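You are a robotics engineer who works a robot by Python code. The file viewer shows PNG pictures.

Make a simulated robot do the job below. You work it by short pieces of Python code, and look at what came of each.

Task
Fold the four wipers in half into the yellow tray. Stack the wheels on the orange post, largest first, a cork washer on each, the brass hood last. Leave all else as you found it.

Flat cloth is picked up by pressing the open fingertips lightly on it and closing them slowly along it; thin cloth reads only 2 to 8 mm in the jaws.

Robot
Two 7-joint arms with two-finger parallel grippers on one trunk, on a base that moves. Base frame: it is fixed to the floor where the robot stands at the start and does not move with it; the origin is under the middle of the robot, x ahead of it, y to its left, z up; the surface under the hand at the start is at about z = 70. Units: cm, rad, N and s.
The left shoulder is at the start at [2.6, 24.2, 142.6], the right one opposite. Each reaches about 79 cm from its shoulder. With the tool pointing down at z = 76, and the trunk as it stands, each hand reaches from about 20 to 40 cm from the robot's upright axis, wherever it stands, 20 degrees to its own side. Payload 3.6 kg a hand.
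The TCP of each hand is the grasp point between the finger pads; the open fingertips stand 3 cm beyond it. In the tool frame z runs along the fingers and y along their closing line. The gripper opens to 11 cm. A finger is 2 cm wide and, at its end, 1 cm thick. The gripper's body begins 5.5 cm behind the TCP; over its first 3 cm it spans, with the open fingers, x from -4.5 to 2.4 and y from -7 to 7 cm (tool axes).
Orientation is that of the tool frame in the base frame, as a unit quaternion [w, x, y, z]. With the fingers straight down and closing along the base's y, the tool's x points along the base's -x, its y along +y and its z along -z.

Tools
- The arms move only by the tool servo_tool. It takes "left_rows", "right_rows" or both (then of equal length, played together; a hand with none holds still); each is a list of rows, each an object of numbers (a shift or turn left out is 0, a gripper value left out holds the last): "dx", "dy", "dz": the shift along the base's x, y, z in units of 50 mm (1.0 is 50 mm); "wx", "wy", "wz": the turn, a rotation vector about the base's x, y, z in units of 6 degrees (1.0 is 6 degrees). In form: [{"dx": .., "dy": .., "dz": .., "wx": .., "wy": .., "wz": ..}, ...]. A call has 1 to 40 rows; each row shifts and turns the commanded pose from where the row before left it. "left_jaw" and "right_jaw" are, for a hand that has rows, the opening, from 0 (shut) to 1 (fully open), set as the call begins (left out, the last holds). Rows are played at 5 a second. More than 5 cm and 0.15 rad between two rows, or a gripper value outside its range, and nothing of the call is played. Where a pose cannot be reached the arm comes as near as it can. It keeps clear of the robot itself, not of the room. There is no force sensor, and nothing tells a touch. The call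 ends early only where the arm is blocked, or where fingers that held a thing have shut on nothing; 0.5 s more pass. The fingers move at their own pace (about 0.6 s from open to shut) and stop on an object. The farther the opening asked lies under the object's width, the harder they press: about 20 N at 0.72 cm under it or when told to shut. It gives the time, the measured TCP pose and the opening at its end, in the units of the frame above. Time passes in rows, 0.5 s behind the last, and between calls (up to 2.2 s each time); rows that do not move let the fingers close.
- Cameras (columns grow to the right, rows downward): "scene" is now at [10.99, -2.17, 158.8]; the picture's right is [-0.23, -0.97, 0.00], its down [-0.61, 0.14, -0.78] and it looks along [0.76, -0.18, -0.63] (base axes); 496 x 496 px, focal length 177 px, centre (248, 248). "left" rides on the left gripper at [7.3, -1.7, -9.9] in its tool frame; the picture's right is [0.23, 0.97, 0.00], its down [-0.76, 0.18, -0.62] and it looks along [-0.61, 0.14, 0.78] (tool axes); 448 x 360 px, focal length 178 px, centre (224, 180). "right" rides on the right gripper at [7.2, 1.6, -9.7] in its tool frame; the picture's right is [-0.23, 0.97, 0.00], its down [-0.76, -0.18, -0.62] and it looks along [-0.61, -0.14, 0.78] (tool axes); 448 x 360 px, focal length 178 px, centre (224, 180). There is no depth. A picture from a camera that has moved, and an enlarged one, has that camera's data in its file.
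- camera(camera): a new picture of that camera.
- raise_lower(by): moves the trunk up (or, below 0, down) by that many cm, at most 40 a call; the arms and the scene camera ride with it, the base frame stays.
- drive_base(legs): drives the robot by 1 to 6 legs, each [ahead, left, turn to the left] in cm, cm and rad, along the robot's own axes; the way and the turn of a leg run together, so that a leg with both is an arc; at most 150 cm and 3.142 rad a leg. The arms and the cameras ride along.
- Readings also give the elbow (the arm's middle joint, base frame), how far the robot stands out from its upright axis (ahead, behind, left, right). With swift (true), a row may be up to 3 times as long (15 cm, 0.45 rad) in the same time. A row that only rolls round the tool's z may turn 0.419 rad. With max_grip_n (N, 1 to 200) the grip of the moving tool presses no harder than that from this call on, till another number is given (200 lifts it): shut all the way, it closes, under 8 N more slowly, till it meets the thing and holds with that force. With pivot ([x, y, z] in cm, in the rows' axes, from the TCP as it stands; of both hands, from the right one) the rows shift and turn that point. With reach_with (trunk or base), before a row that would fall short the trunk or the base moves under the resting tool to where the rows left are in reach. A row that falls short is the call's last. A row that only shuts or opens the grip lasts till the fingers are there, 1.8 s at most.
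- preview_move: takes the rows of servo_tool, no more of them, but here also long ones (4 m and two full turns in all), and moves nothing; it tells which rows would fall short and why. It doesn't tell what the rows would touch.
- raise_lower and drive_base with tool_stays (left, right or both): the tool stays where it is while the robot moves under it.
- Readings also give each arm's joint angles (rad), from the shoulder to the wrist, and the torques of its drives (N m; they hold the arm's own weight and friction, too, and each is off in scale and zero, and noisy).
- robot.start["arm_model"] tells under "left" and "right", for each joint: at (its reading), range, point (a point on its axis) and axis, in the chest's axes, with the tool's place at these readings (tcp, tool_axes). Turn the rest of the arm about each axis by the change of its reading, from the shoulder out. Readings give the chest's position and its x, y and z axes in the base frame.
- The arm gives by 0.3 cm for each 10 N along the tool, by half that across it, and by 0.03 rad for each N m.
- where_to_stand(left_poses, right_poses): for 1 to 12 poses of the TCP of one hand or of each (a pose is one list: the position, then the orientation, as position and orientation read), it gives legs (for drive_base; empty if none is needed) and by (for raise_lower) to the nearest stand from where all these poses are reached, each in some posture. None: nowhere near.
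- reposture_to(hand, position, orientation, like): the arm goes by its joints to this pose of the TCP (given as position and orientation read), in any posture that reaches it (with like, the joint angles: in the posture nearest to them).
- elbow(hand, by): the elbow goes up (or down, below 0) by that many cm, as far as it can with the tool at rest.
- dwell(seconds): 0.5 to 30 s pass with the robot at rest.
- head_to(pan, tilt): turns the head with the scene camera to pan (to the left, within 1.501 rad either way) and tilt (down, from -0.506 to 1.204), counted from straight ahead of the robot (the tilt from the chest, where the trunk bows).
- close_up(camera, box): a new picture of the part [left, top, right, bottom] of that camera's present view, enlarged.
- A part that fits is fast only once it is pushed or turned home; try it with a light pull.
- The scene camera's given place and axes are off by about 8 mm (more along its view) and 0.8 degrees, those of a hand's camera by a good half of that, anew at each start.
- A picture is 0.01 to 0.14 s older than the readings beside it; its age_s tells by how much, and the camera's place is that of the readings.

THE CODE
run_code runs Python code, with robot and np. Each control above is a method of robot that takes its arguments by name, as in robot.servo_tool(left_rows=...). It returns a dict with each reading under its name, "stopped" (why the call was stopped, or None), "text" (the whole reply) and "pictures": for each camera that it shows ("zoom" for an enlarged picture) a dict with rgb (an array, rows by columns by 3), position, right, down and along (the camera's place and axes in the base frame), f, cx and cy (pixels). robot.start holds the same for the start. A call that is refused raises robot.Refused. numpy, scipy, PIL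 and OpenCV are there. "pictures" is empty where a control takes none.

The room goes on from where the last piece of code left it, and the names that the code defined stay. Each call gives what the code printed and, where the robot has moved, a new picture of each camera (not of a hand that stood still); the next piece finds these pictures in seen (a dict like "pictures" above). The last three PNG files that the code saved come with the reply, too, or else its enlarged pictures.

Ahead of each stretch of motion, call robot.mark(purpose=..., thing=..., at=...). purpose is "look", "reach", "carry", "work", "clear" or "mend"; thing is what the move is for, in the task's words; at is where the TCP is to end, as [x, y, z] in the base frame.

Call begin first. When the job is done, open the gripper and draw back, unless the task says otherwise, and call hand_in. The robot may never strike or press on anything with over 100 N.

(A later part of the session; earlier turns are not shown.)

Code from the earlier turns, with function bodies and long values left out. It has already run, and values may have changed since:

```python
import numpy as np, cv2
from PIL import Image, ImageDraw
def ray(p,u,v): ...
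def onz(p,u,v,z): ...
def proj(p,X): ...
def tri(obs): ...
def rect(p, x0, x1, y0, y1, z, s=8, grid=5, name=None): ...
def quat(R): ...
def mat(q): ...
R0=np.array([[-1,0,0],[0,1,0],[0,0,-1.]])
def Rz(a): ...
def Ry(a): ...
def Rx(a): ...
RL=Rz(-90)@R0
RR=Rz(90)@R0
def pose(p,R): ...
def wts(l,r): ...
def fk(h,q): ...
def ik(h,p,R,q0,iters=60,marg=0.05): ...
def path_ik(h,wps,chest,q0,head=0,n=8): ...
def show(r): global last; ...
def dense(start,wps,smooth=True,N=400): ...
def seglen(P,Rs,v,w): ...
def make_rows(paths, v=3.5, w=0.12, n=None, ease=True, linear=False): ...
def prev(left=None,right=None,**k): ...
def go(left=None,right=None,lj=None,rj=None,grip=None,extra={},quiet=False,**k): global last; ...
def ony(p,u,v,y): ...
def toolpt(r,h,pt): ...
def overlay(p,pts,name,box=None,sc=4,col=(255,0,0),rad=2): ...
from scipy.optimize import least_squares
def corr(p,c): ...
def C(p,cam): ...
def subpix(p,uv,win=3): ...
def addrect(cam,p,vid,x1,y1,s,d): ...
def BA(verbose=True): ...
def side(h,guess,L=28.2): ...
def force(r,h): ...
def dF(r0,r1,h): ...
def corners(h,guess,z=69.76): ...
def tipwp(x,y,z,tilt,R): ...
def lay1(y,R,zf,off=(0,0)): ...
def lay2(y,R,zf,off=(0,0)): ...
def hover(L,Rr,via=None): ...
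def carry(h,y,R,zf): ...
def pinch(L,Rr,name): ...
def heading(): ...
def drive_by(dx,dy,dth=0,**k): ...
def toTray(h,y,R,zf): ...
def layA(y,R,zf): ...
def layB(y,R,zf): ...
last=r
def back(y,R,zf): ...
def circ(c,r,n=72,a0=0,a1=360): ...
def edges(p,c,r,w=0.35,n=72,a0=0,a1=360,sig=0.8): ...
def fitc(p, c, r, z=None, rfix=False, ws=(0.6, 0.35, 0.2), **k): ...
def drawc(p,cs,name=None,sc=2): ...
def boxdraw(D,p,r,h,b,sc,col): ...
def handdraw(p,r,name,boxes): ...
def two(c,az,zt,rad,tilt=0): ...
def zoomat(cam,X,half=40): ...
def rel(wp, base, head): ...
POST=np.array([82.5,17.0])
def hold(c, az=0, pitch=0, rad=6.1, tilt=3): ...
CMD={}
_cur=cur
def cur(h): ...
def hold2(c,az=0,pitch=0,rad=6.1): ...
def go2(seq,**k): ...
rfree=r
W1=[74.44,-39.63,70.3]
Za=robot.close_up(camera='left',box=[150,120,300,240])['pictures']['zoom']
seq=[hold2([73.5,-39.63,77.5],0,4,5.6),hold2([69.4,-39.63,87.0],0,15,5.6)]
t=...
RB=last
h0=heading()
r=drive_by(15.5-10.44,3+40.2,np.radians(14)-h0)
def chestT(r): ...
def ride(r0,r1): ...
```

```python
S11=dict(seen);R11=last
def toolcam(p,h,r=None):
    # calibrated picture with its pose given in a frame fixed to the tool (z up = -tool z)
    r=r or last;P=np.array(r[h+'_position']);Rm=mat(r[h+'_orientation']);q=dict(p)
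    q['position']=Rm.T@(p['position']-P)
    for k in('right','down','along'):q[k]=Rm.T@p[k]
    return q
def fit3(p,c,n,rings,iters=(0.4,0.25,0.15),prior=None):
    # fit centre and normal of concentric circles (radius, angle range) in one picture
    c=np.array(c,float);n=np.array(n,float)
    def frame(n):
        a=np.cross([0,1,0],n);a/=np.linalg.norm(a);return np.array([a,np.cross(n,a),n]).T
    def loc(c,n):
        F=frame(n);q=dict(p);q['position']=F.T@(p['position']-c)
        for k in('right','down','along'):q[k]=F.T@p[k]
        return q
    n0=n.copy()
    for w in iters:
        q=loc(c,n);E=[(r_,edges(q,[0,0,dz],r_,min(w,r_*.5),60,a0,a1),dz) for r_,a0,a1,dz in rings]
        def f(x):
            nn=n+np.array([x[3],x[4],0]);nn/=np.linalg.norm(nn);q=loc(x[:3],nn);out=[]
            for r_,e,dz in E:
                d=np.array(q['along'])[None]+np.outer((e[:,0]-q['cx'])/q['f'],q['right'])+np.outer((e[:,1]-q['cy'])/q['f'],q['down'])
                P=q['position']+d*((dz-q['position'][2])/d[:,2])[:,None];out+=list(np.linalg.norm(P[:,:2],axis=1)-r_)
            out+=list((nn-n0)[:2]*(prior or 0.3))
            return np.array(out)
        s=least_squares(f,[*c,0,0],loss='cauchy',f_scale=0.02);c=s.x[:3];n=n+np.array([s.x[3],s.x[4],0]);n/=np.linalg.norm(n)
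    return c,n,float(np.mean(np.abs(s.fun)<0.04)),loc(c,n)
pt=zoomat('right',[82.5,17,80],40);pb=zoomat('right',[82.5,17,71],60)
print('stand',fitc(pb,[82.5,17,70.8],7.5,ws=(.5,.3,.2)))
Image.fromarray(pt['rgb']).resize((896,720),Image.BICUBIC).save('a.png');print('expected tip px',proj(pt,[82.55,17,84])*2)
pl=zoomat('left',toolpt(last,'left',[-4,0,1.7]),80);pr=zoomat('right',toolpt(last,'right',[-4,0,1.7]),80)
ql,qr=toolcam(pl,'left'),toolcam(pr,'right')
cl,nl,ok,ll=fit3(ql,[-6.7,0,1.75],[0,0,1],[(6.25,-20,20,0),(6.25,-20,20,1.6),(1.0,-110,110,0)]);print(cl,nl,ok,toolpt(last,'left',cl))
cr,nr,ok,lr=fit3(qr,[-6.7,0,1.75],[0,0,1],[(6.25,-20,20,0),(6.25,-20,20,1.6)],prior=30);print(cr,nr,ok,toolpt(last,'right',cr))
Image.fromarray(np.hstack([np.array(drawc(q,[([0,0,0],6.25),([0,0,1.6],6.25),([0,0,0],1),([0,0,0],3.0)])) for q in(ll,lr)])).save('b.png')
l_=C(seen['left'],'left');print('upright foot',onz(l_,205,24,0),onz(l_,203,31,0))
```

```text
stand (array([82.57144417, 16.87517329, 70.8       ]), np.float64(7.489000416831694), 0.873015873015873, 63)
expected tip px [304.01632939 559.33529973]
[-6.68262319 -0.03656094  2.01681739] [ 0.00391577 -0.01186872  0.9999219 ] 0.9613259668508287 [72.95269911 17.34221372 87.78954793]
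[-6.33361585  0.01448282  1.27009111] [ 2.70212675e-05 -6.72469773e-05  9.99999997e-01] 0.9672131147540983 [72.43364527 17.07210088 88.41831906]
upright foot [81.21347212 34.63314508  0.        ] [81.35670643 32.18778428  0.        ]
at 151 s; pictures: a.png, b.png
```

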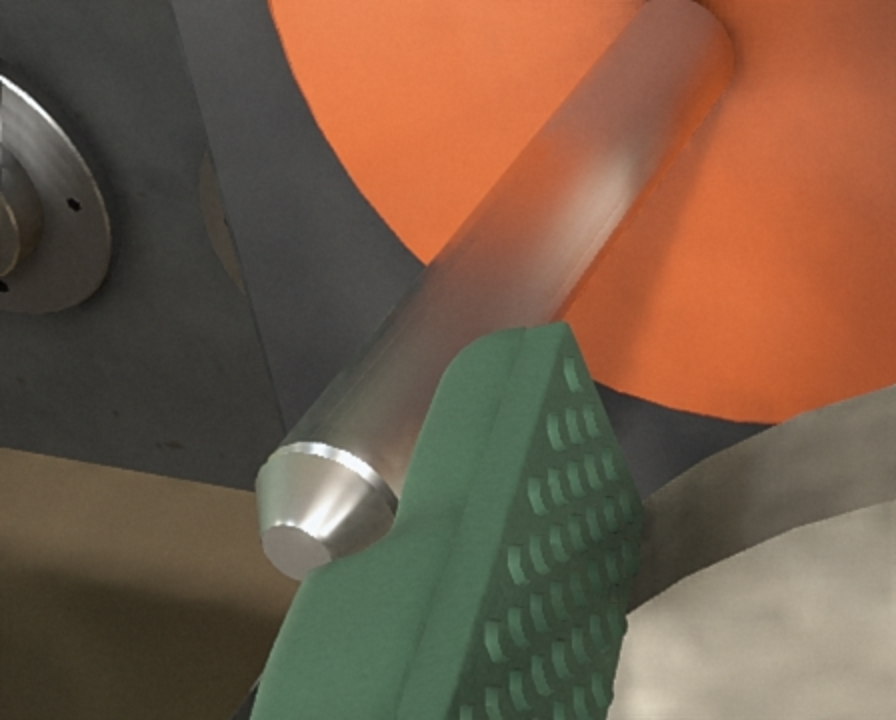

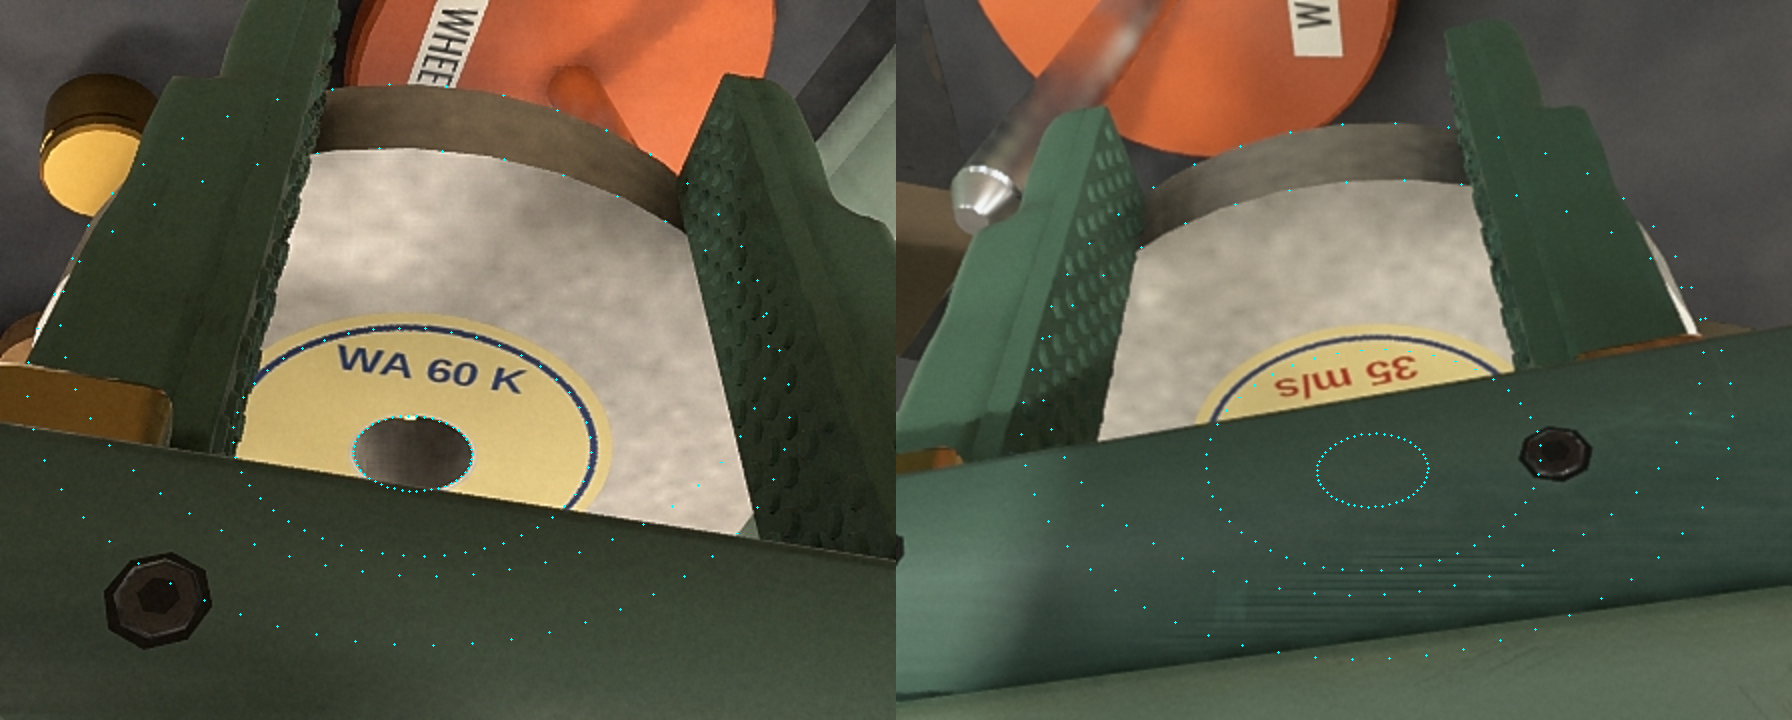

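```python
CW={'left':np.array([-6.68,-0.04,1.95]),'right':np.array([-6.63,0.0,1.85])}
def wheel():
    c=[toolpt(last,h,CW[h]) for h in('left','right')]
    n=-(mat(last['left_orientation'])[:,2]+mat(last['right_orientation'])[:,2]);n/=np.linalg.norm(n)
    u=np.array(last['left_position'])-last['right_position'];u-=n*(u@n);u/=np.linalg.norm(u)
    return c,np.array([np.cross(u,n),u,n]).T
c,F=wheel();print(np.round(c,2),np.round(F,3))
print('tip by right',onz(pt,296/2,552/2,84.0),'foot by left',onz(pl,575/2,92/2,70.95))
def moveW(targets,**k):
    c,F=wheel();c=np.mean(c,0);seq=[]
    for ct,Ft in targets:
        T=np.eye(3) if Ft is None else Ft@F.T
        seq.append(tuple((T@(CMD[h][0]-c)+np.array(ct),T@CMD[h][1]) for h in('left','right')))
    t=prev(left=[s[0] for s in seq],right=[s[1] for s in seq],**k)
    if 'every row' in t: return go2(seq,**k)
r=moveW([([78,17.1,87.4],Rz(20)@Ry(-7)),([82.58,16.95,86.8],Rz(25))],v=1.5,w=0.05)
c,F=wheel();print(np.round(c,2),np.round(F,3))
```

```text
[[72.93 17.34 87.85]
 [72.51 17.41 87.87]] [[ 0.943 -0.218 -0.25 ]
 [ 0.208  0.976 -0.065]
 [ 0.258  0.009  0.966]]
tip by right [82.62860981 16.90706823 84.        ] foot by left [83.25555233 16.44746534 70.95      ]
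rows 9
every row is in reach
t 153.6 stopped None base [15.98, 2.6, 0.24] chest [27.17, 5.33, 102.46] out [76.0, 31.0, 31.0, 30.0]
  left [79.91, 22.98, 88.6] [0.012, 0.528, 0.849, -0.003] gap 5.12 elbow [54.11, 34.79, 100.01] 
     q [1.799, 0.024, -1.058, 0.876, 2.037, -2.363, 0.291] tau [21.62, -13.01, 7.37, 6.61, 3.12, 5.24, 0.21]
  right [85.45, 10.96, 88.68] [-0.003, 0.851, -0.525, -0.011] gap 5.15 elbow [63.29, -5.69, 99.2] 
     q [1.738, -0.113, -0.559, 0.646, 2.707, 2.564, 0.768] tau [26.35, -13.24, 4.31, 12.72, 4.38, 3.09, 0.44]
dev [array([-0.1 ,  1.15, -0.33]), array([ 0.53, -0.84, -0.45])]
[[82.86 16.94 86.81]
 [82.45 16.91 86.98]] [[ 0.908 -0.419 -0.001]
 [ 0.419  0.908  0.001]
 [ 0.001 -0.001  1.   ]]
at 154 s; pictures: scene, right, left
```

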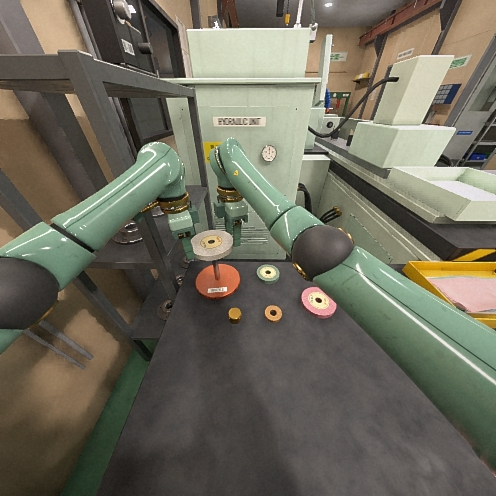

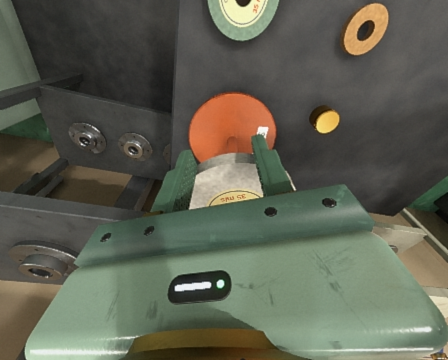

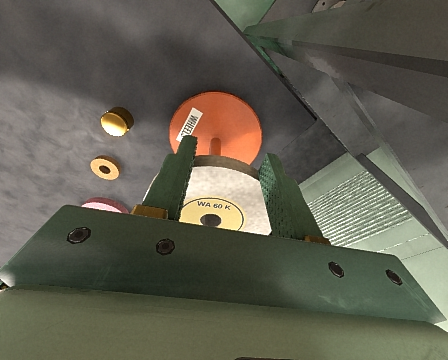

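```python
S12=dict(seen);R12=last;ims=[]
for h in('left','right'):
    p=zoomat(h,[82.5,17,71],65)
    f=fit3(p,[82.6,16.9,70.8],[0,0,1],[(7.5,0,360,0)],prior=30);g=fitc(p,[82.6,16.9,70.8],7.5,ws=(.5,.3,.2))
    print(h,'stand',np.round(f[0],2),f[2],np.round(g[0],2),round(g[1],2),'wheel',np.round(toolpt(last,h,CW[h]),2))
    ims.append(np.array(drawc(p,[(g[0],7.5),([*g[0][:2],70.95],.88),([*g[0][:2],74],.88)])))
Image.fromarray(np.hstack(ims)).save('a.png')
p=zoomat('scene',[82.5,17,79],42)
g=fitc(p,[82.5,16.9,70.8],7.5,ws=(.5,.3,.2));f=fit3(p,[82.6,16.9,86.9],[0,0,1],[(6.25,0,360,0),(1,0,360,0)],prior=0.3)
print('scene stand',g,'wheel',f[:3],fitc(p,[82.6,16.9,86.9],6.25))
drawc(p,[(g[0],7.5),(f[0],6.25),(f[0],1),([*g[0][:2],70.95],.88),([*g[0][:2],79],.88)],'b.png')
```

```text
left stand [82.73 16.68 70.8 ] 0.7924528301886793 [82.73 16.7  70.8 ] 7.49 wheel [82.86 16.94 86.81]
right stand [82.44 16.88 70.87] 0.7068965517241379 [82.42 16.93 70.8 ] 7.53 wheel [82.45 16.91 86.98]
scene stand (array([82.48435207, 17.02527146, 70.8       ]), np.float64(7.468239693653691), 0.9571428571428572, 70) wheel (array([82.65331998, 17.27228709, 86.55022251]), array([-0.0022679 ,  0.01432849,  0.99989477]), 0.9411764705882353) (array([82.21495737, 17.09733708, 86.9       ]), np.float64(6.140835418255046), 0.7142857142857143, 70)
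at 154 s; pictures: a.png, b.png
```

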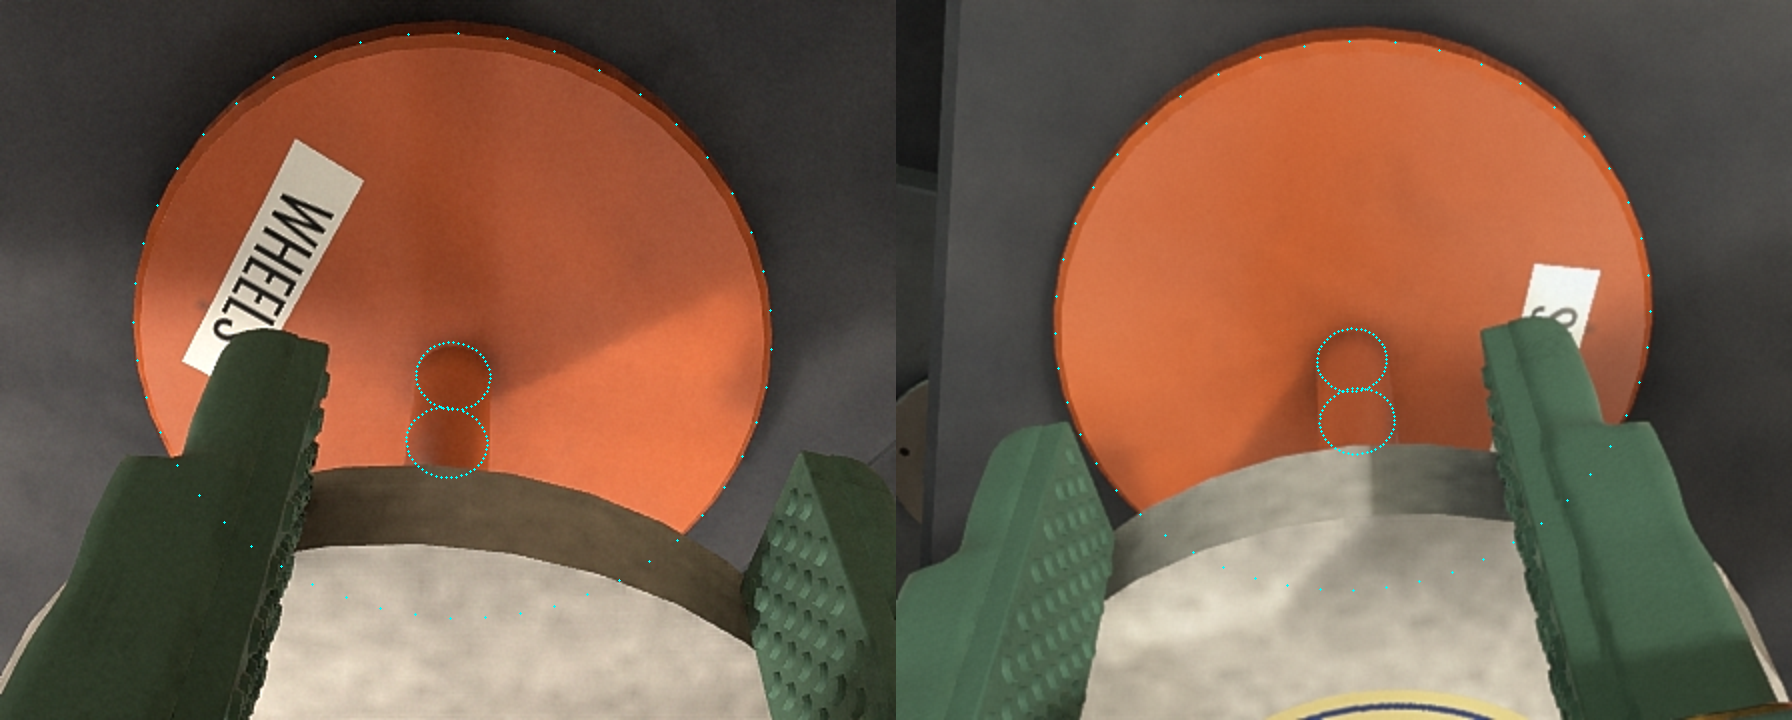

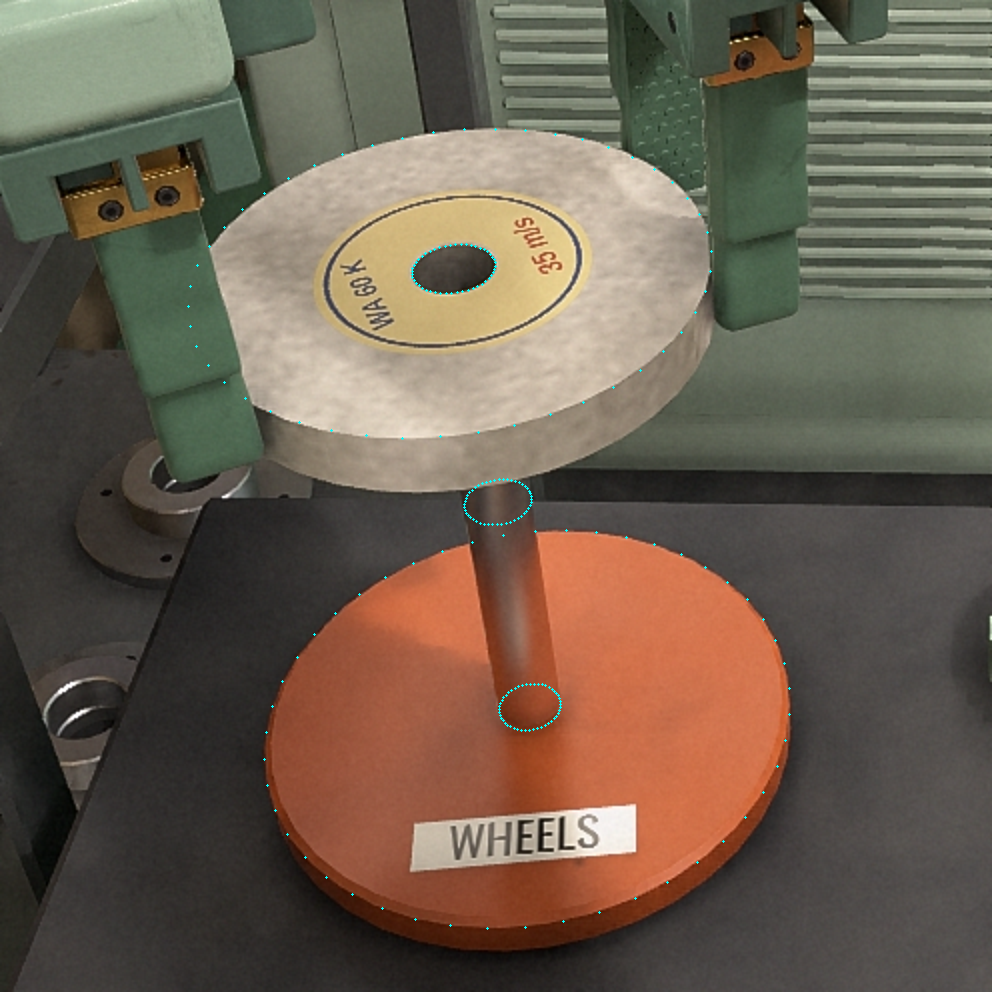

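```python
def shift(d,**k):
    seq=[tuple((CMD[h][0]+np.array(x),CMD[h][1]) for h in('left','right')) for x in d]
    t=prev(left=[s[0] for s in seq],right=[s[1] for s in seq],**k)
    if 'every row' in t: return go2(seq,**k)
r0=last
r=shift([[-0.1,-0.17,-1.0],[-0.1,-0.17,-3.6]],n=6,ease=False);print(dF(r0,r,'left'),dF(r0,r,'right'))
c,F=wheel();print(np.round(c,2))
p=zoomat('scene',[82.5,17,79],42);g=fitc(p,[82.5,16.9,70.8],7.5,ws=(.5,.3,.2));print(g)
p2=zoomat('left',np.mean(c,0),40)
Image.fromarray(p['rgb']).resize((992,992),Image.BICUBIC).save('a.png');Image.fromarray(p2['rgb']).save('b.png')
```

```text
rows 6
every row is in reach
t 155.1 stopped None base [15.98, 2.6, 0.24] chest [27.27, 5.37, 102.39] out [76.0, 31.0, 31.0, 30.0]
  left [79.83, 22.83, 84.97] [0.011, 0.529, 0.848, -0.003] gap 5.12 elbow [53.9, 35.1, 97.61] 
     q [1.728, 0.037, -1.061, 0.915, 1.948, -2.292, 0.255] tau [21.52, -12.19, 7.47, 7.47, 2.95, 5.18, 0.29]
  right [85.35, 10.8, 85.04] [-0.003, 0.851, -0.525, -0.01] gap 5.18 elbow [62.8, -5.41, 95.81] 
     q [1.625, -0.138, -0.428, 0.717, 2.532, 2.564, 0.73] tau [25.55, -13.69, 2.87, 12.66, 4.46, 3.35, 0.4]
dev [array([-0.08,  1.17, -0.36]), array([ 0.53, -0.83, -0.49])]
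[-0.1 -0.7 -0.2] [1.6 0.1 1. ]
[[82.76 16.78 83.17]
 [82.35 16.75 83.32]]
(array([82.47887562, 17.0212991 , 70.8       ]), np.float64(7.469770747410181), 0.8115942028985508, 69)
at 155 s; pictures: scene, right, left, a.png, b.png
```

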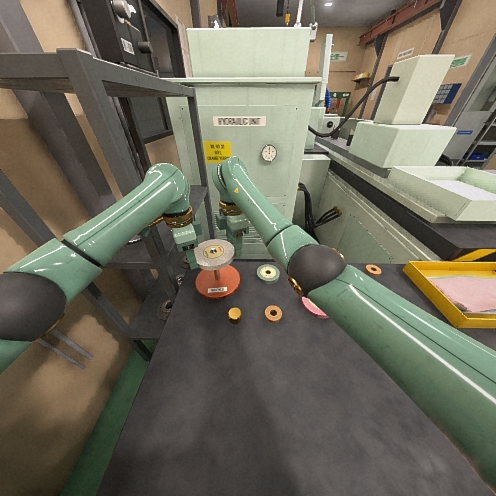

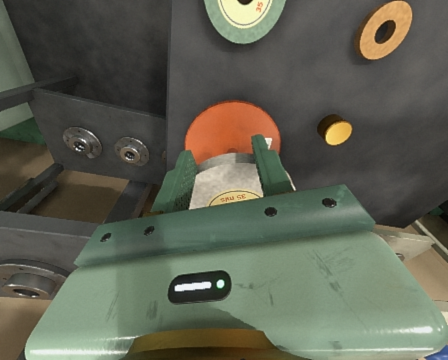

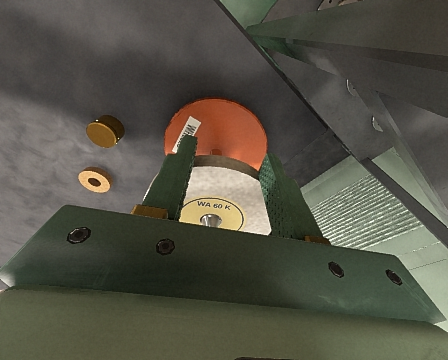

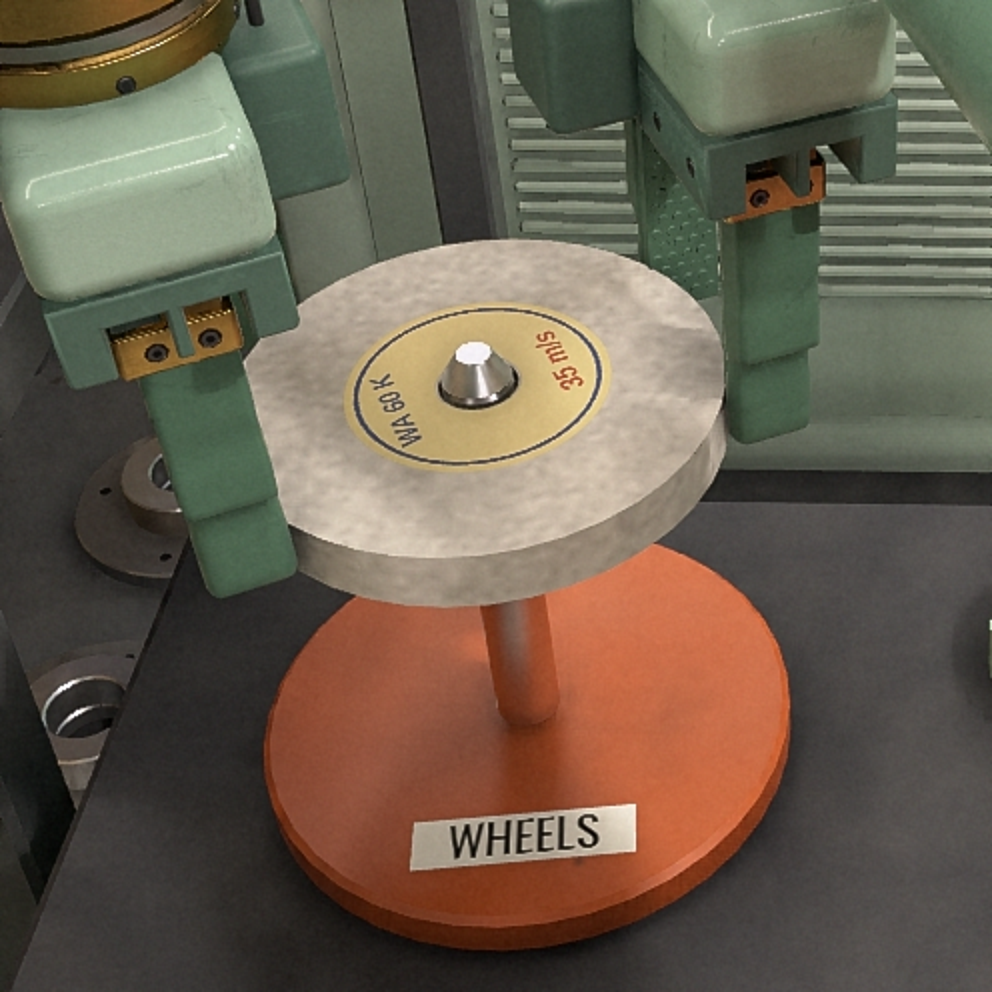

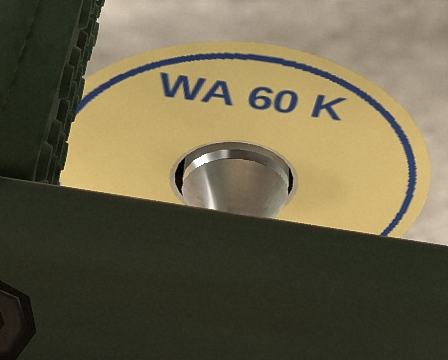

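```python
r0=last
r=shift([[0,0,-10.2]],v=1.6);print(dF(r0,r,'left'),dF(r0,r,'right'));r1=r
r=shift([[0,0,-0.5]],n=2);print(dF(r1,r,'left'),dF(r1,r,'right'))
c,F=wheel();print(np.round(c,2))
p=zoomat('scene',[82.5,17,77],42)
Image.fromarray(p['rgb']).resize((992,992),Image.BICUBIC).save('a.png')
```

```text
rows 8
every row is in reach
t 157.3 stopped None base [15.98, 2.61, 0.24] chest [27.25, 5.36, 102.39] out [76.0, 31.0, 31.0, 30.0]
  left [79.79, 22.8, 74.67] [0.011, 0.53, 0.848, -0.003] gap 5.12 elbow [52.8, 34.41, 92.2] 
     q [1.552, 0.021, -1.075, 0.864, 1.674, -2.037, 0.049] tau [22.08, -14.46, 7.03, 8.58, 3.11, 5.01, 0.27]
  right [85.3, 10.81, 74.87] [-0.004, 0.851, -0.525, -0.011] gap 5.18 elbow [60.72, -4.3, 90.91] 
     q [1.45, -0.204, -0.241, 0.656, 2.501, 2.227, 0.867] tau [25.11, -14.69, 1.71, 11.18, 4.63, 2.62, 0.32]
dev [array([-0.12,  1.14, -0.46]), array([ 0.48, -0.82, -0.46])]
[ 2.5  1.4 -2.4] [-5.4 -4.7  5. ]
rows 2
every row is in reach
t 158.0 stopped None base [15.98, 2.6, 0.24] chest [27.15, 5.33, 102.42] out [76.0, 31.0, 31.0, 30.0]
  left [79.78, 22.77, 74.52] [0.013, 0.53, 0.848, -0.003] gap 5.12 elbow [52.68, 34.2, 92.2] 
     q [1.55, 0.017, -1.073, 0.855, 1.667, -2.028, 0.04] tau [18.64, -13.93, 5.71, 7.52, 3.13, 5.04, 0.23]
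  right [85.34, 10.76, 74.64] [-0.005, 0.851, -0.525, -0.01] gap 5.18 elbow [60.7, -4.2, 90.88] 
     q [1.45, -0.208, -0.229, 0.644, 2.503, 2.204, 0.874] tau [21.79, -15.3, 1.62, 9.62, 4.75, 2.52, 0.29]
dev [array([-0.13,  1.11, -0.11]), array([ 0.52, -0.87, -0.19])]
[-0.2  0.1  6.6] [-1.  -2.   6.6]
[[82.71 16.71 72.74]
 [82.34 16.72 72.94]]
at 158 s; pictures: scene, right, left, a.png
```

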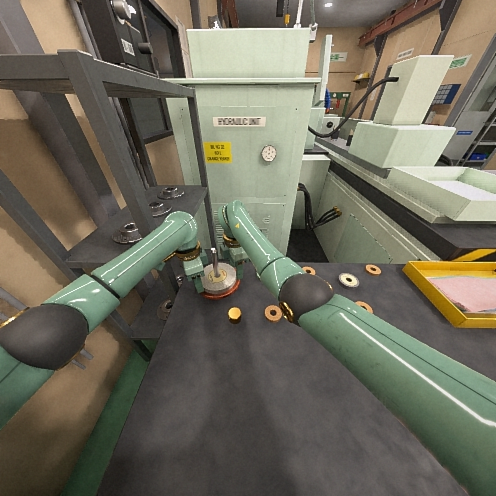

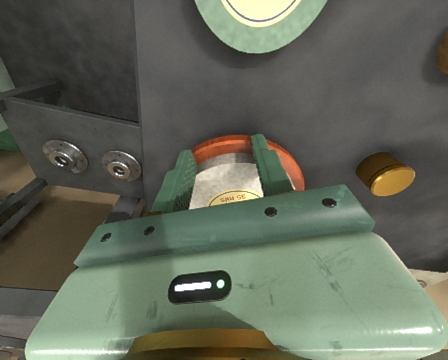

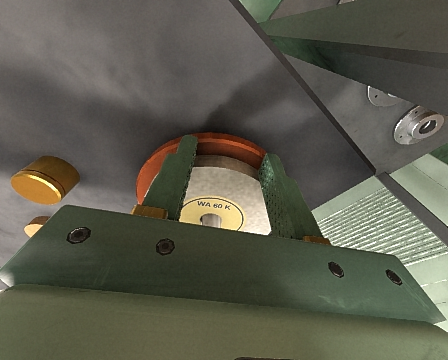

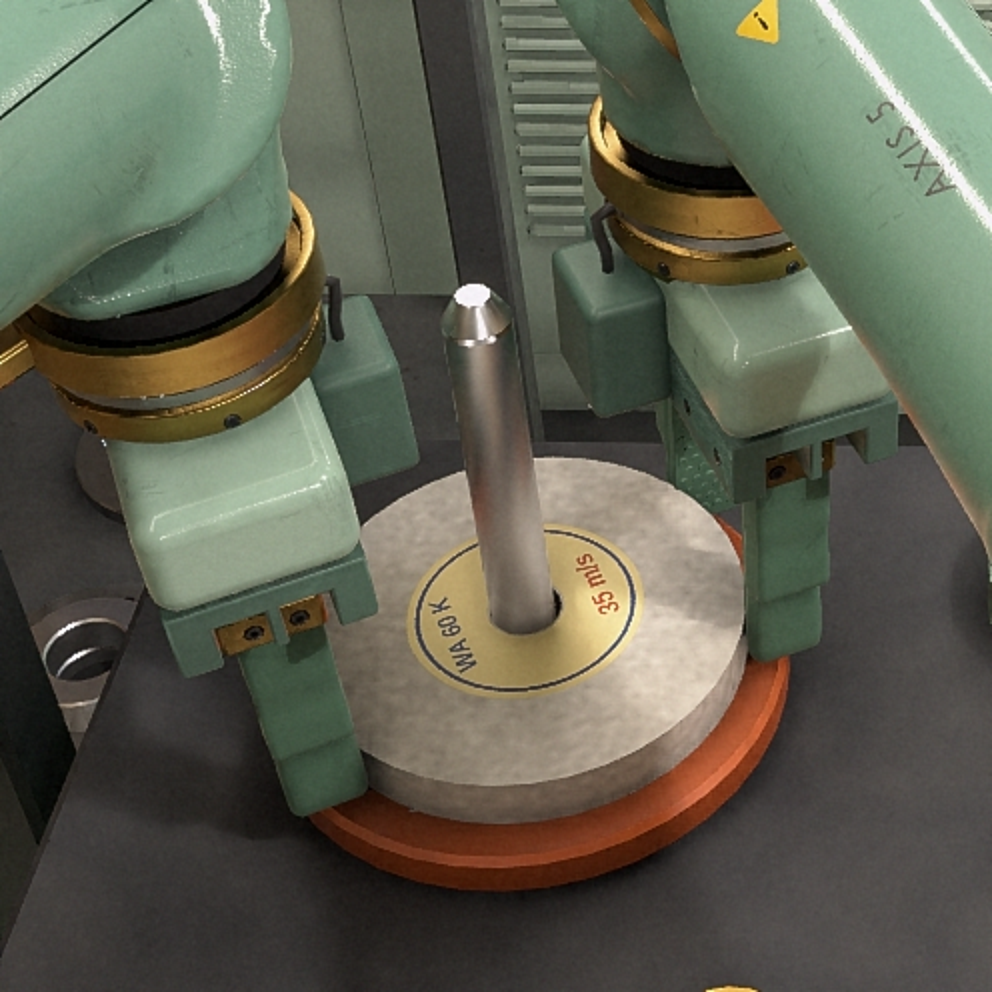

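```python
robot.mark(purpose='clear',thing='largest (white) wheel',at=[79.2,24,78])
u=Rz(25)@np.array([0,1,0.])
seq=[((CMD['left'][0]+u*a+[0,0,b],CMD['left'][1]),(CMD['right'][0]-u*(a-0.15)+[0,0,b],CMD['right'][1])) for a,b in((1.1,0.15),(1.8,0.4),(2.2,3.2))]
t=prev(left=[s[0] for s in seq],right=[s[1] for s in seq],v=1.0,ease=False)
r=go2(seq,v=1.0,ease=False);CMD.clear()
def Rtop(yaw,th=35): return Rz(yaw)@Ry(-th)@Rz(180)@R0
def grip(c,zlow,yaw,th=35,back=0):
    # TCP pose that puts the fingers' lowest corner at (c, zlow), drawn back along the tool by 'back'
    R=Rtop(yaw,th);return (np.array([c[0],c[1],zlow])-R@np.array([-0.8,0,3.2+back]),R)
lw=[([70,27,79.5],Rz(15)@RL),([59,29,81],Rz(5)@RL)]
rw=[([83,3,80],Rz(45)@RR),([76,-2,81],Rtop(-20,12))]
t=prev(left=lw,right=rw,v=3)
```

```text
rows 5
every row is in reach
t 159.5 stopped None base [15.98, 2.6, 0.24] chest [27.21, 5.35, 102.38] out [76.0, 31.0, 33.0, 30.0]
  left [78.95, 23.78, 77.68] [0.026, 0.528, 0.849, -0.014] gap 5.05 elbow [52.4, 36.88, 92.71] 
     q [1.567, 0.101, -1.054, 1.005, 1.777, -2.119, 0.145] tau [20.04, -1.41, 4.86, 2.55, 0.08, 0.03, 0.02]
  right [85.62, 9.82, 77.77] [-0.011, 0.849, -0.527, -0.024] gap 5.02 elbow [61.42, -5.31, 91.5] 
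     q [1.473, -0.166, -0.255, 0.721, 2.484, 2.361, 0.784] tau [24.74, -0.89, 0.94, 9.13, -0.05, 0.12, -0.03]
dev [array([-0.03,  0.13, -0.15]), array([-0.07,  0.04, -0.26])]
rows 9
every row is in reach
at 159 s; pictures: scene, right, left
```

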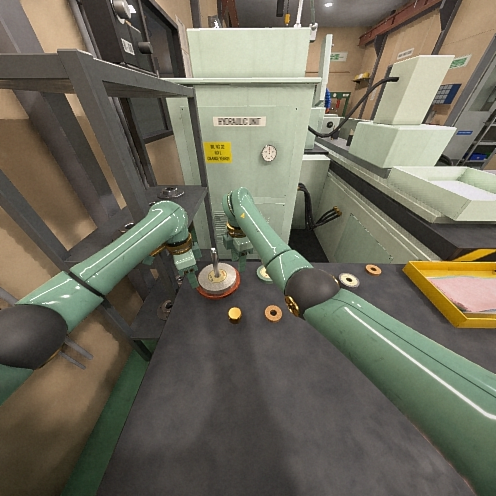

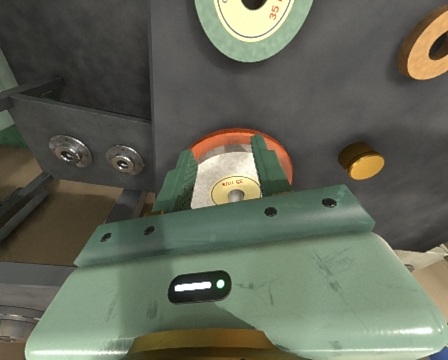

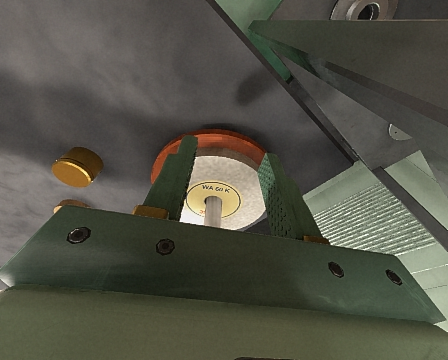

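```python
lw=[([70,24.3,79.5],Rz(24)@RL),([59,28,82],Rz(15)@RL)]
rw=[([83,3,80],Rz(45)@RR),([77,-2,80],Rtop(-20,12))]
t=prev(left=lw,right=rw,v=3)
if 'every row' in t:
    robot.mark(purpose='reach',thing='first cork washer',at=[69,-1.4,72.8])
    r=go(left=lw,right=rw,v=3,rj=6.6)
    r=robot.raise_lower(by=10.5,tool_stays='both');show(r);print([l for l in r['text'].split('\n') if 'reach' in l])
    wB=[70.12,-0.9]
    seq=[grip(wB,72.5,25),grip(wB,69.8,25),grip(wB,78,25),grip(POST,85.3,25),grip(POST,72.8,25)]
    t=prev(right=seq,v=3)
```

```text
rows 9
every row is in reach
t 161.7 stopped None base [15.98, 2.6, 0.24] chest [27.19, 5.33, 102.43] out [64.0, 31.0, 48.0, 44.0]
  left [59.02, 27.95, 81.99] [0.001, 0.607, 0.794, 0.0] gap 5.05 elbow [43.8, 51.69, 94.0] 
     q [1.566, 0.661, -1.201, 2.075, 2.253, -2.313, 0.649] tau [14.11, 1.1, 5.96, 0.59, 0.09, 0.04, 0.02]
  right [76.97, -2.08, 79.96] [0.016, 0.98, -0.172, 0.104] gap 6.63 elbow [60.8, -23.59, 85.81] 
     q [1.246, 0.454, -0.766, 1.785, 2.634, 2.854, 0.115] tau [19.16, 0.52, 5.63, 4.7, -0.1, -0.22, -0.02]
t 163.9 stopped None base [15.98, 2.61, 0.24] chest [22.88, 4.32, 112.89] out [64.0, 31.0, 46.0, 37.0]
  left [59.01, 27.96, 81.9] [-0.002, 0.608, 0.794, -0.002] gap 5.05 elbow [38.19, 47.59, 97.09] 
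     q [1.141, 0.562, -1.122, 1.813, 1.845, -2.192, 0.312] tau [15.16, 1.05, 6.04, 2.54, 0.12, -0.06, 0.12]
  right [76.99, -2.03, 79.91] [0.015, 0.98, -0.171, 0.103] gap 6.63 elbow [52.41, -19.19, 90.29] 
     q [0.894, 0.229, -0.55, 1.464, 2.623, 2.34, 0.197] tau [20.16, 0.6, 3.34, 7.94, -0.22, -0.07, -0.02]
[]
rows 27
every row is in reach
at 164 s; pictures: scene, right, left
```

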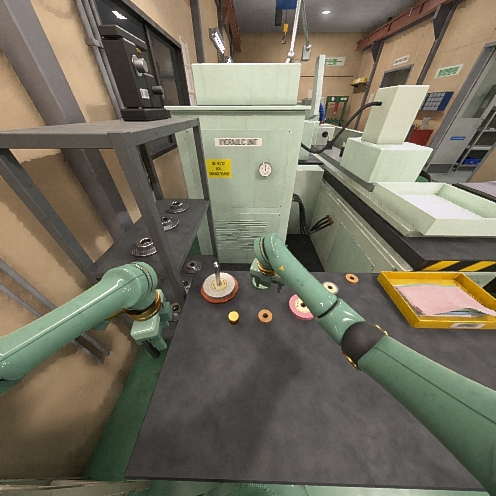

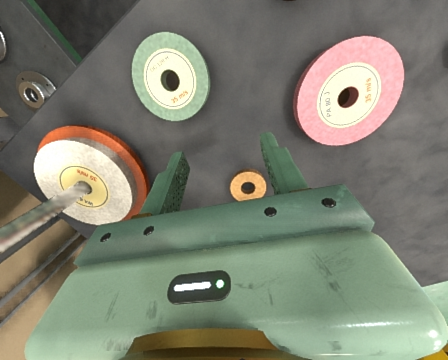

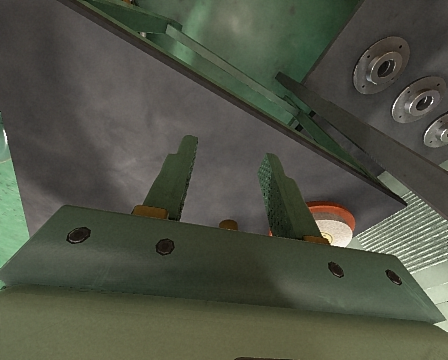

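```python
def locate(c,r_,ztop,hole=True,h='right'):
    X=[c[0],c[1],ztop];p=zoomat(h,X,max(40,min(110,int(r_*14))))
    f=fitc(p,X,1.0,ws=(.55,.3,.15)) if hole else fitc(p,X,r_,ws=(.55,.3,.15))
    g=fit3(p,f[0],[0,0,1],[(r_,0,360,0)]+([(1.0,0,360,0)] if hole else []),iters=(.25,.15),prior=30)
    print('on plane',np.round(f[0],2),round(f[1],3),round(f[2],2),'free',np.round(g[0],2),round(g[2],2))
    drawc(p,[(f[0],f[1]),(f[0],r_)],'a.png',sc=1)
    return f[0]
r=go(right=[grip(wB,72.6,25)],v=3)
X=locate(wB,2.4,70.75)
```

```text
t 166.1 stopped None base [15.98, 2.61, 0.24] chest [22.82, 4.3, 112.94] out [54.0, 31.0, 46.0, 37.0]
  left [58.97, 27.98, 81.98] [-0.002, 0.608, 0.794, -0.001] gap 5.05 elbow [38.2, 47.7, 97.11] 
     q [1.141, 0.562, -1.122, 1.813, 1.845, -2.192, 0.312] tau [15.42, 0.66, 5.83, 2.51, 0.05, 0.03, 0.05]
  right [69.01, -1.41, 75.84] [-0.063, 0.931, 0.205, 0.294] gap 6.63 elbow [37.79, -23.39, 82.49] 
     q [0.321, 0.234, -0.38, 1.976, 2.754, 1.67, -0.241] tau [10.85, 0.69, 2.17, 9.11, -0.09, -0.36, -0.04]
on plane [70.2  -0.83 70.75] 1.0 1.0 free [70.2  -0.81 70.65] 1.0
at 166 s; pictures: scene, right, a.png
```

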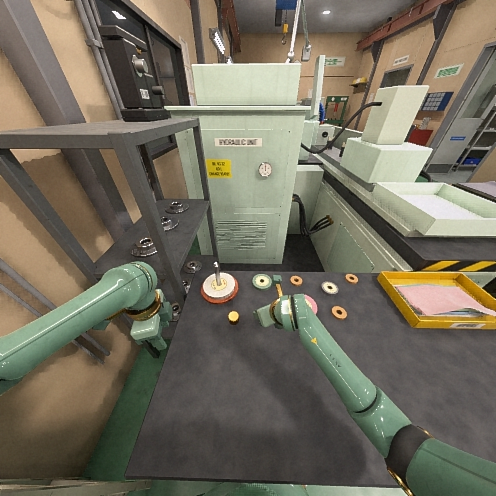

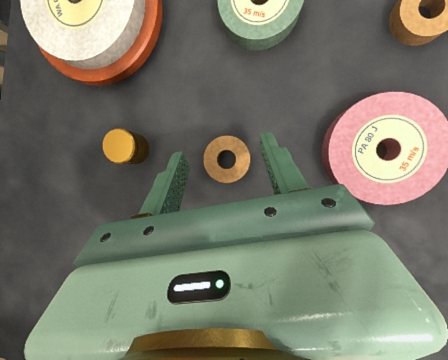

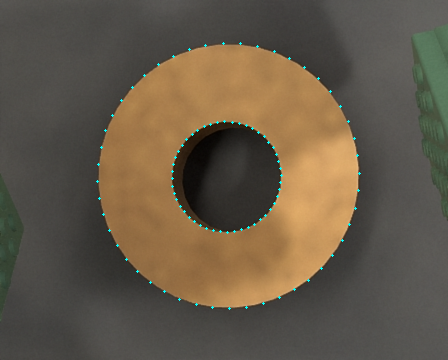

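```python
def pick(X,yaw,name,force,zlow=70.0):
    r0=last
    robot.mark(purpose='reach',thing=name,at=[round(float(a),1) for a in grip(X,zlow,yaw)[0]])
    r=go(right=[grip(X,zlow,yaw)],n=3,quiet=True);print('down',r['right_position'],dF(r0,r,'right'))
    r=robot.servo_tool(right_rows=[{}],right_jaw=0,max_grip_n=force);show(r)
    return r
def carry_post(X,yaw,name,zl=85.6):
    X=np.array(X[:2]);d=POST-X;L=np.linalg.norm(d);u=d/L
    robot.mark(purpose='carry',thing=name,at=[round(float(a),1) for a in grip(POST,zl-3,25)[0]])
    seq=[grip(X+u*0.3,74,yaw),grip(POST-u*9,zl-0.3,25+(yaw-25)*0.25),grip(POST,zl,25)]
    t=prev(right=seq,v=3)
    if 'every row' in t: return go(right=seq,v=3)
POST=np.array([82.5,16.95])
r=pick(X,25,'first cork washer',12)
if 4.2<r['right_finger_gap']<5:
    r=carry_post(X,25,'first cork washer')
    p=zoomat('right',[82.5,16.95,86.3],40);Image.fromarray(p['rgb']).resize((896,720),Image.BICUBIC).save('a.png')
```

```text
down [69.17, -1.34, 73.01] [-1.1 -0.7  0.1]
t 168.1 stopped None base [15.98, 2.61, 0.24] chest [22.83, 4.31, 112.94] out [54.0, 31.0, 46.0, 36.0]
  left [58.97, 27.98, 81.98] [-0.002, 0.608, 0.794, -0.001] gap 5.05 elbow [38.2, 47.7, 97.11] 
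     q [1.141, 0.562, -1.122, 1.813, 1.845, -2.192, 0.312] tau [14.88, 0.85, 5.9, 2.32, 0.03, 0.04, 0.03]
  right [69.16, -1.32, 73.06] [-0.064, 0.931, 0.208, 0.292] gap 4.71 elbow [36.7, -22.8, 82.21] 
     q [0.29, 0.208, -0.363, 1.899, 2.787, 1.553, -0.234] tau [10.52, 0.25, 1.89, 8.81, -0.17, -0.49, 0.03]
rows 12
every row is in reach
t 171.0 stopped None base [15.98, 2.6, 0.24] chest [22.85, 4.32, 112.91] out [70.0, 31.0, 46.0, 30.0]
  left [58.99, 27.98, 81.98] [-0.002, 0.608, 0.794, -0.001] gap 5.05 elbow [38.2, 47.7, 97.11] 
     q [1.143, 0.564, -1.122, 1.815, 1.847, -2.192, 0.314] tau [14.64, 1.1, 5.55, 2.5, 0.05, 0.04, 0.02]
  right [81.42, 16.46, 88.7] [-0.064, 0.931, 0.204, 0.296] gap 4.62 elbow [51.11, -5.61, 93.2] 
     q [0.995, -0.222, -0.386, 1.262, 2.562, 1.772, -0.29] tau [20.87, -3.3, 1.47, 8.89, -0.11, -0.47, 0.08]
at 171 s; pictures: scene, right, a.png
```

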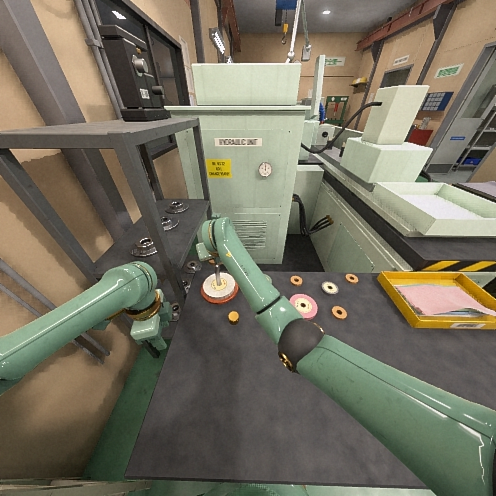

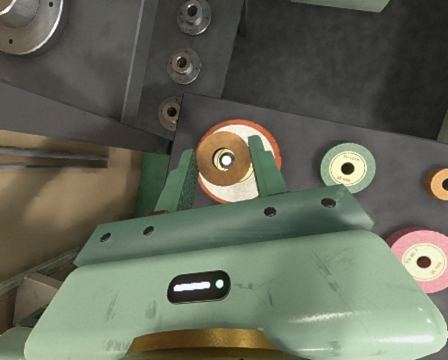

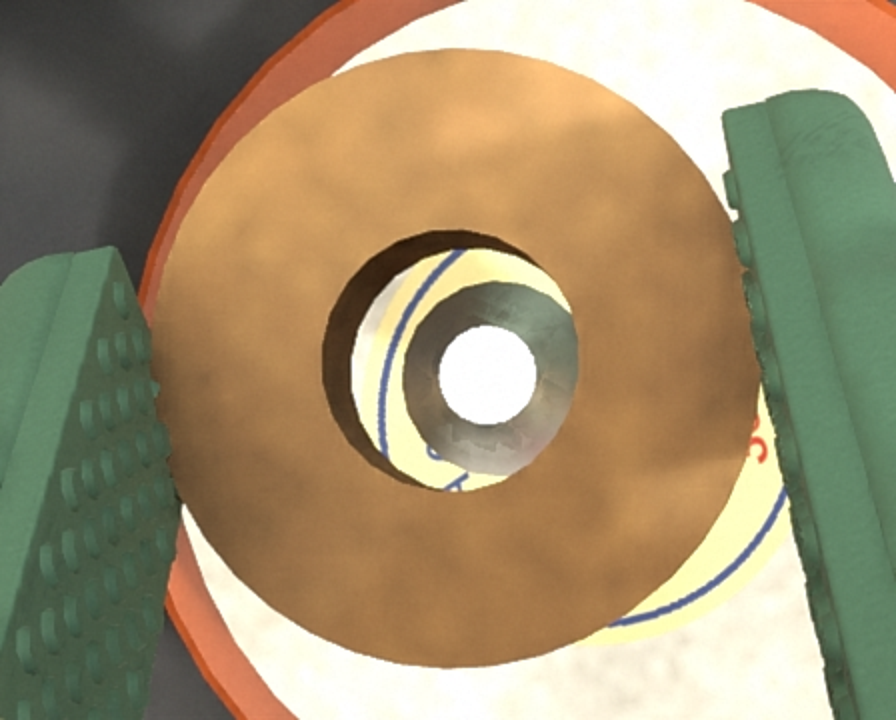

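```python
def align(r_,ztop):
    p=zoomat('right',[82.5,16.95,ztop],40);P=zoomat('right',[82.5,16.95,ztop],max(40,min(110,int(r_*16))))
    f=fitc(p,[82.5,16.95,ztop],1.0,ws=(.35,.2,.1),a0=-20,a1=340)
    g=fit3(P,f[0],[0,0,1],[(r_,0,360,0),(1.0,0,360,0)],iters=(.3,.2,.1),prior=0.05)
    # tip: bright flat top
    im=p['rgb'].astype(int).min(2);u,v=proj(p,[82.5,16.95,84.0]);yy,xx=np.mgrid[:im.shape[0],:im.shape[1]]
    t=fitc(p,[82.5,16.95,84.0],0.43,ws=(.26,.15,.08))
    print('bore',np.round(f[0],2),round(f[1],3),round(f[2],2),'free',np.round(g[0],2),np.round(g[1],3),round(g[2],2),'tip',np.round(t[0],2),round(t[1],3),round(t[2],2))
    drawc(p,[(f[0],f[1]),(t[0],t[1])],'a.png')
    return f[0],t[0],g
b,t,g=align(2.4,86.35)
print('offset',t[:2]-b[:2])
```

```text
bore [82.51 16.86 86.35] 0.901 0.99 free [82.54 16.99 86.33] [ 0.023 -0.004  1.   ] 0.87 tip [82.52 16.98 84.  ] 0.436 1.0
offset [0.00966926 0.12105796]
at 171 s; pictures: a.png
```

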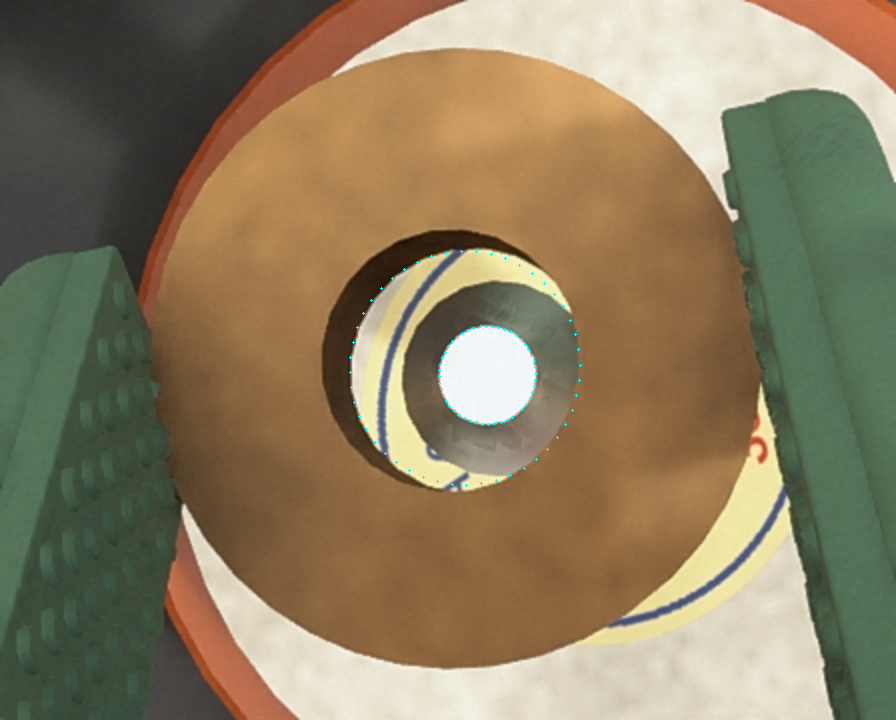

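```python
def thread(off,dz_total,v=2.0):
    P,R=_cur('right');r0=last;o=np.array([off[0],off[1],0])
    r=go(right=[(P+o+[0,0,-1.0],R),(P+o+[0,0,-3.4],R)],n=4,ease=False,quiet=True)
    f=dF(r0,r,'right');dev=_cur('right')[0]-(P+o+[0,0,-3.4]);print('threaded',f,np.round(dev,2))
    if dev[2]>0.25 or r['stopped']: return False
    if dz_total>3.45:
        r=go(right=[(P+o+[0,0,-dz_total],R)],v=v,quiet=True)
        print('down',dF(r0,r,'right'),np.round(_cur('right')[0]-(P+o+[0,0,-dz_total]),2))
    show(r);return True
ok=thread(t[:2]-g[0][:2],last['right_position'][2]-(73.06+3.15))
p=zoomat('scene',[82.5,17,77],42);Image.fromarray(p['rgb']).save('a.png')
```

```text
threaded [ 0.6  0.5 -0.5] [ 0.01  0.04 -0.03]
down [ 0.5 -1.3  1.2] [ 0.   -0.02  0.05]
t 174.0 stopped None base [15.98, 2.6, 0.24] chest [22.82, 4.31, 112.93] out [70.0, 31.0, 46.0, 31.0]
  left [58.97, 27.99, 81.99] [-0.002, 0.608, 0.794, -0.001] gap 5.05 elbow [38.2, 47.7, 97.11] 
     q [1.143, 0.564, -1.122, 1.815, 1.845, -2.192, 0.312] tau [14.71, 0.83, 5.95, 1.99, 0.02, 0.07, 0.0]
  right [81.4, 16.43, 76.26] [-0.064, 0.931, 0.204, 0.295] gap 4.59 elbow [48.1, -5.31, 90.59] 
     q [0.862, -0.262, -0.305, 1.012, 2.632, 1.311, -0.143] tau [19.83, -4.2, 0.26, 8.51, -0.11, -0.38, 0.05]
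at 174 s; pictures: scene, right, a.png
```

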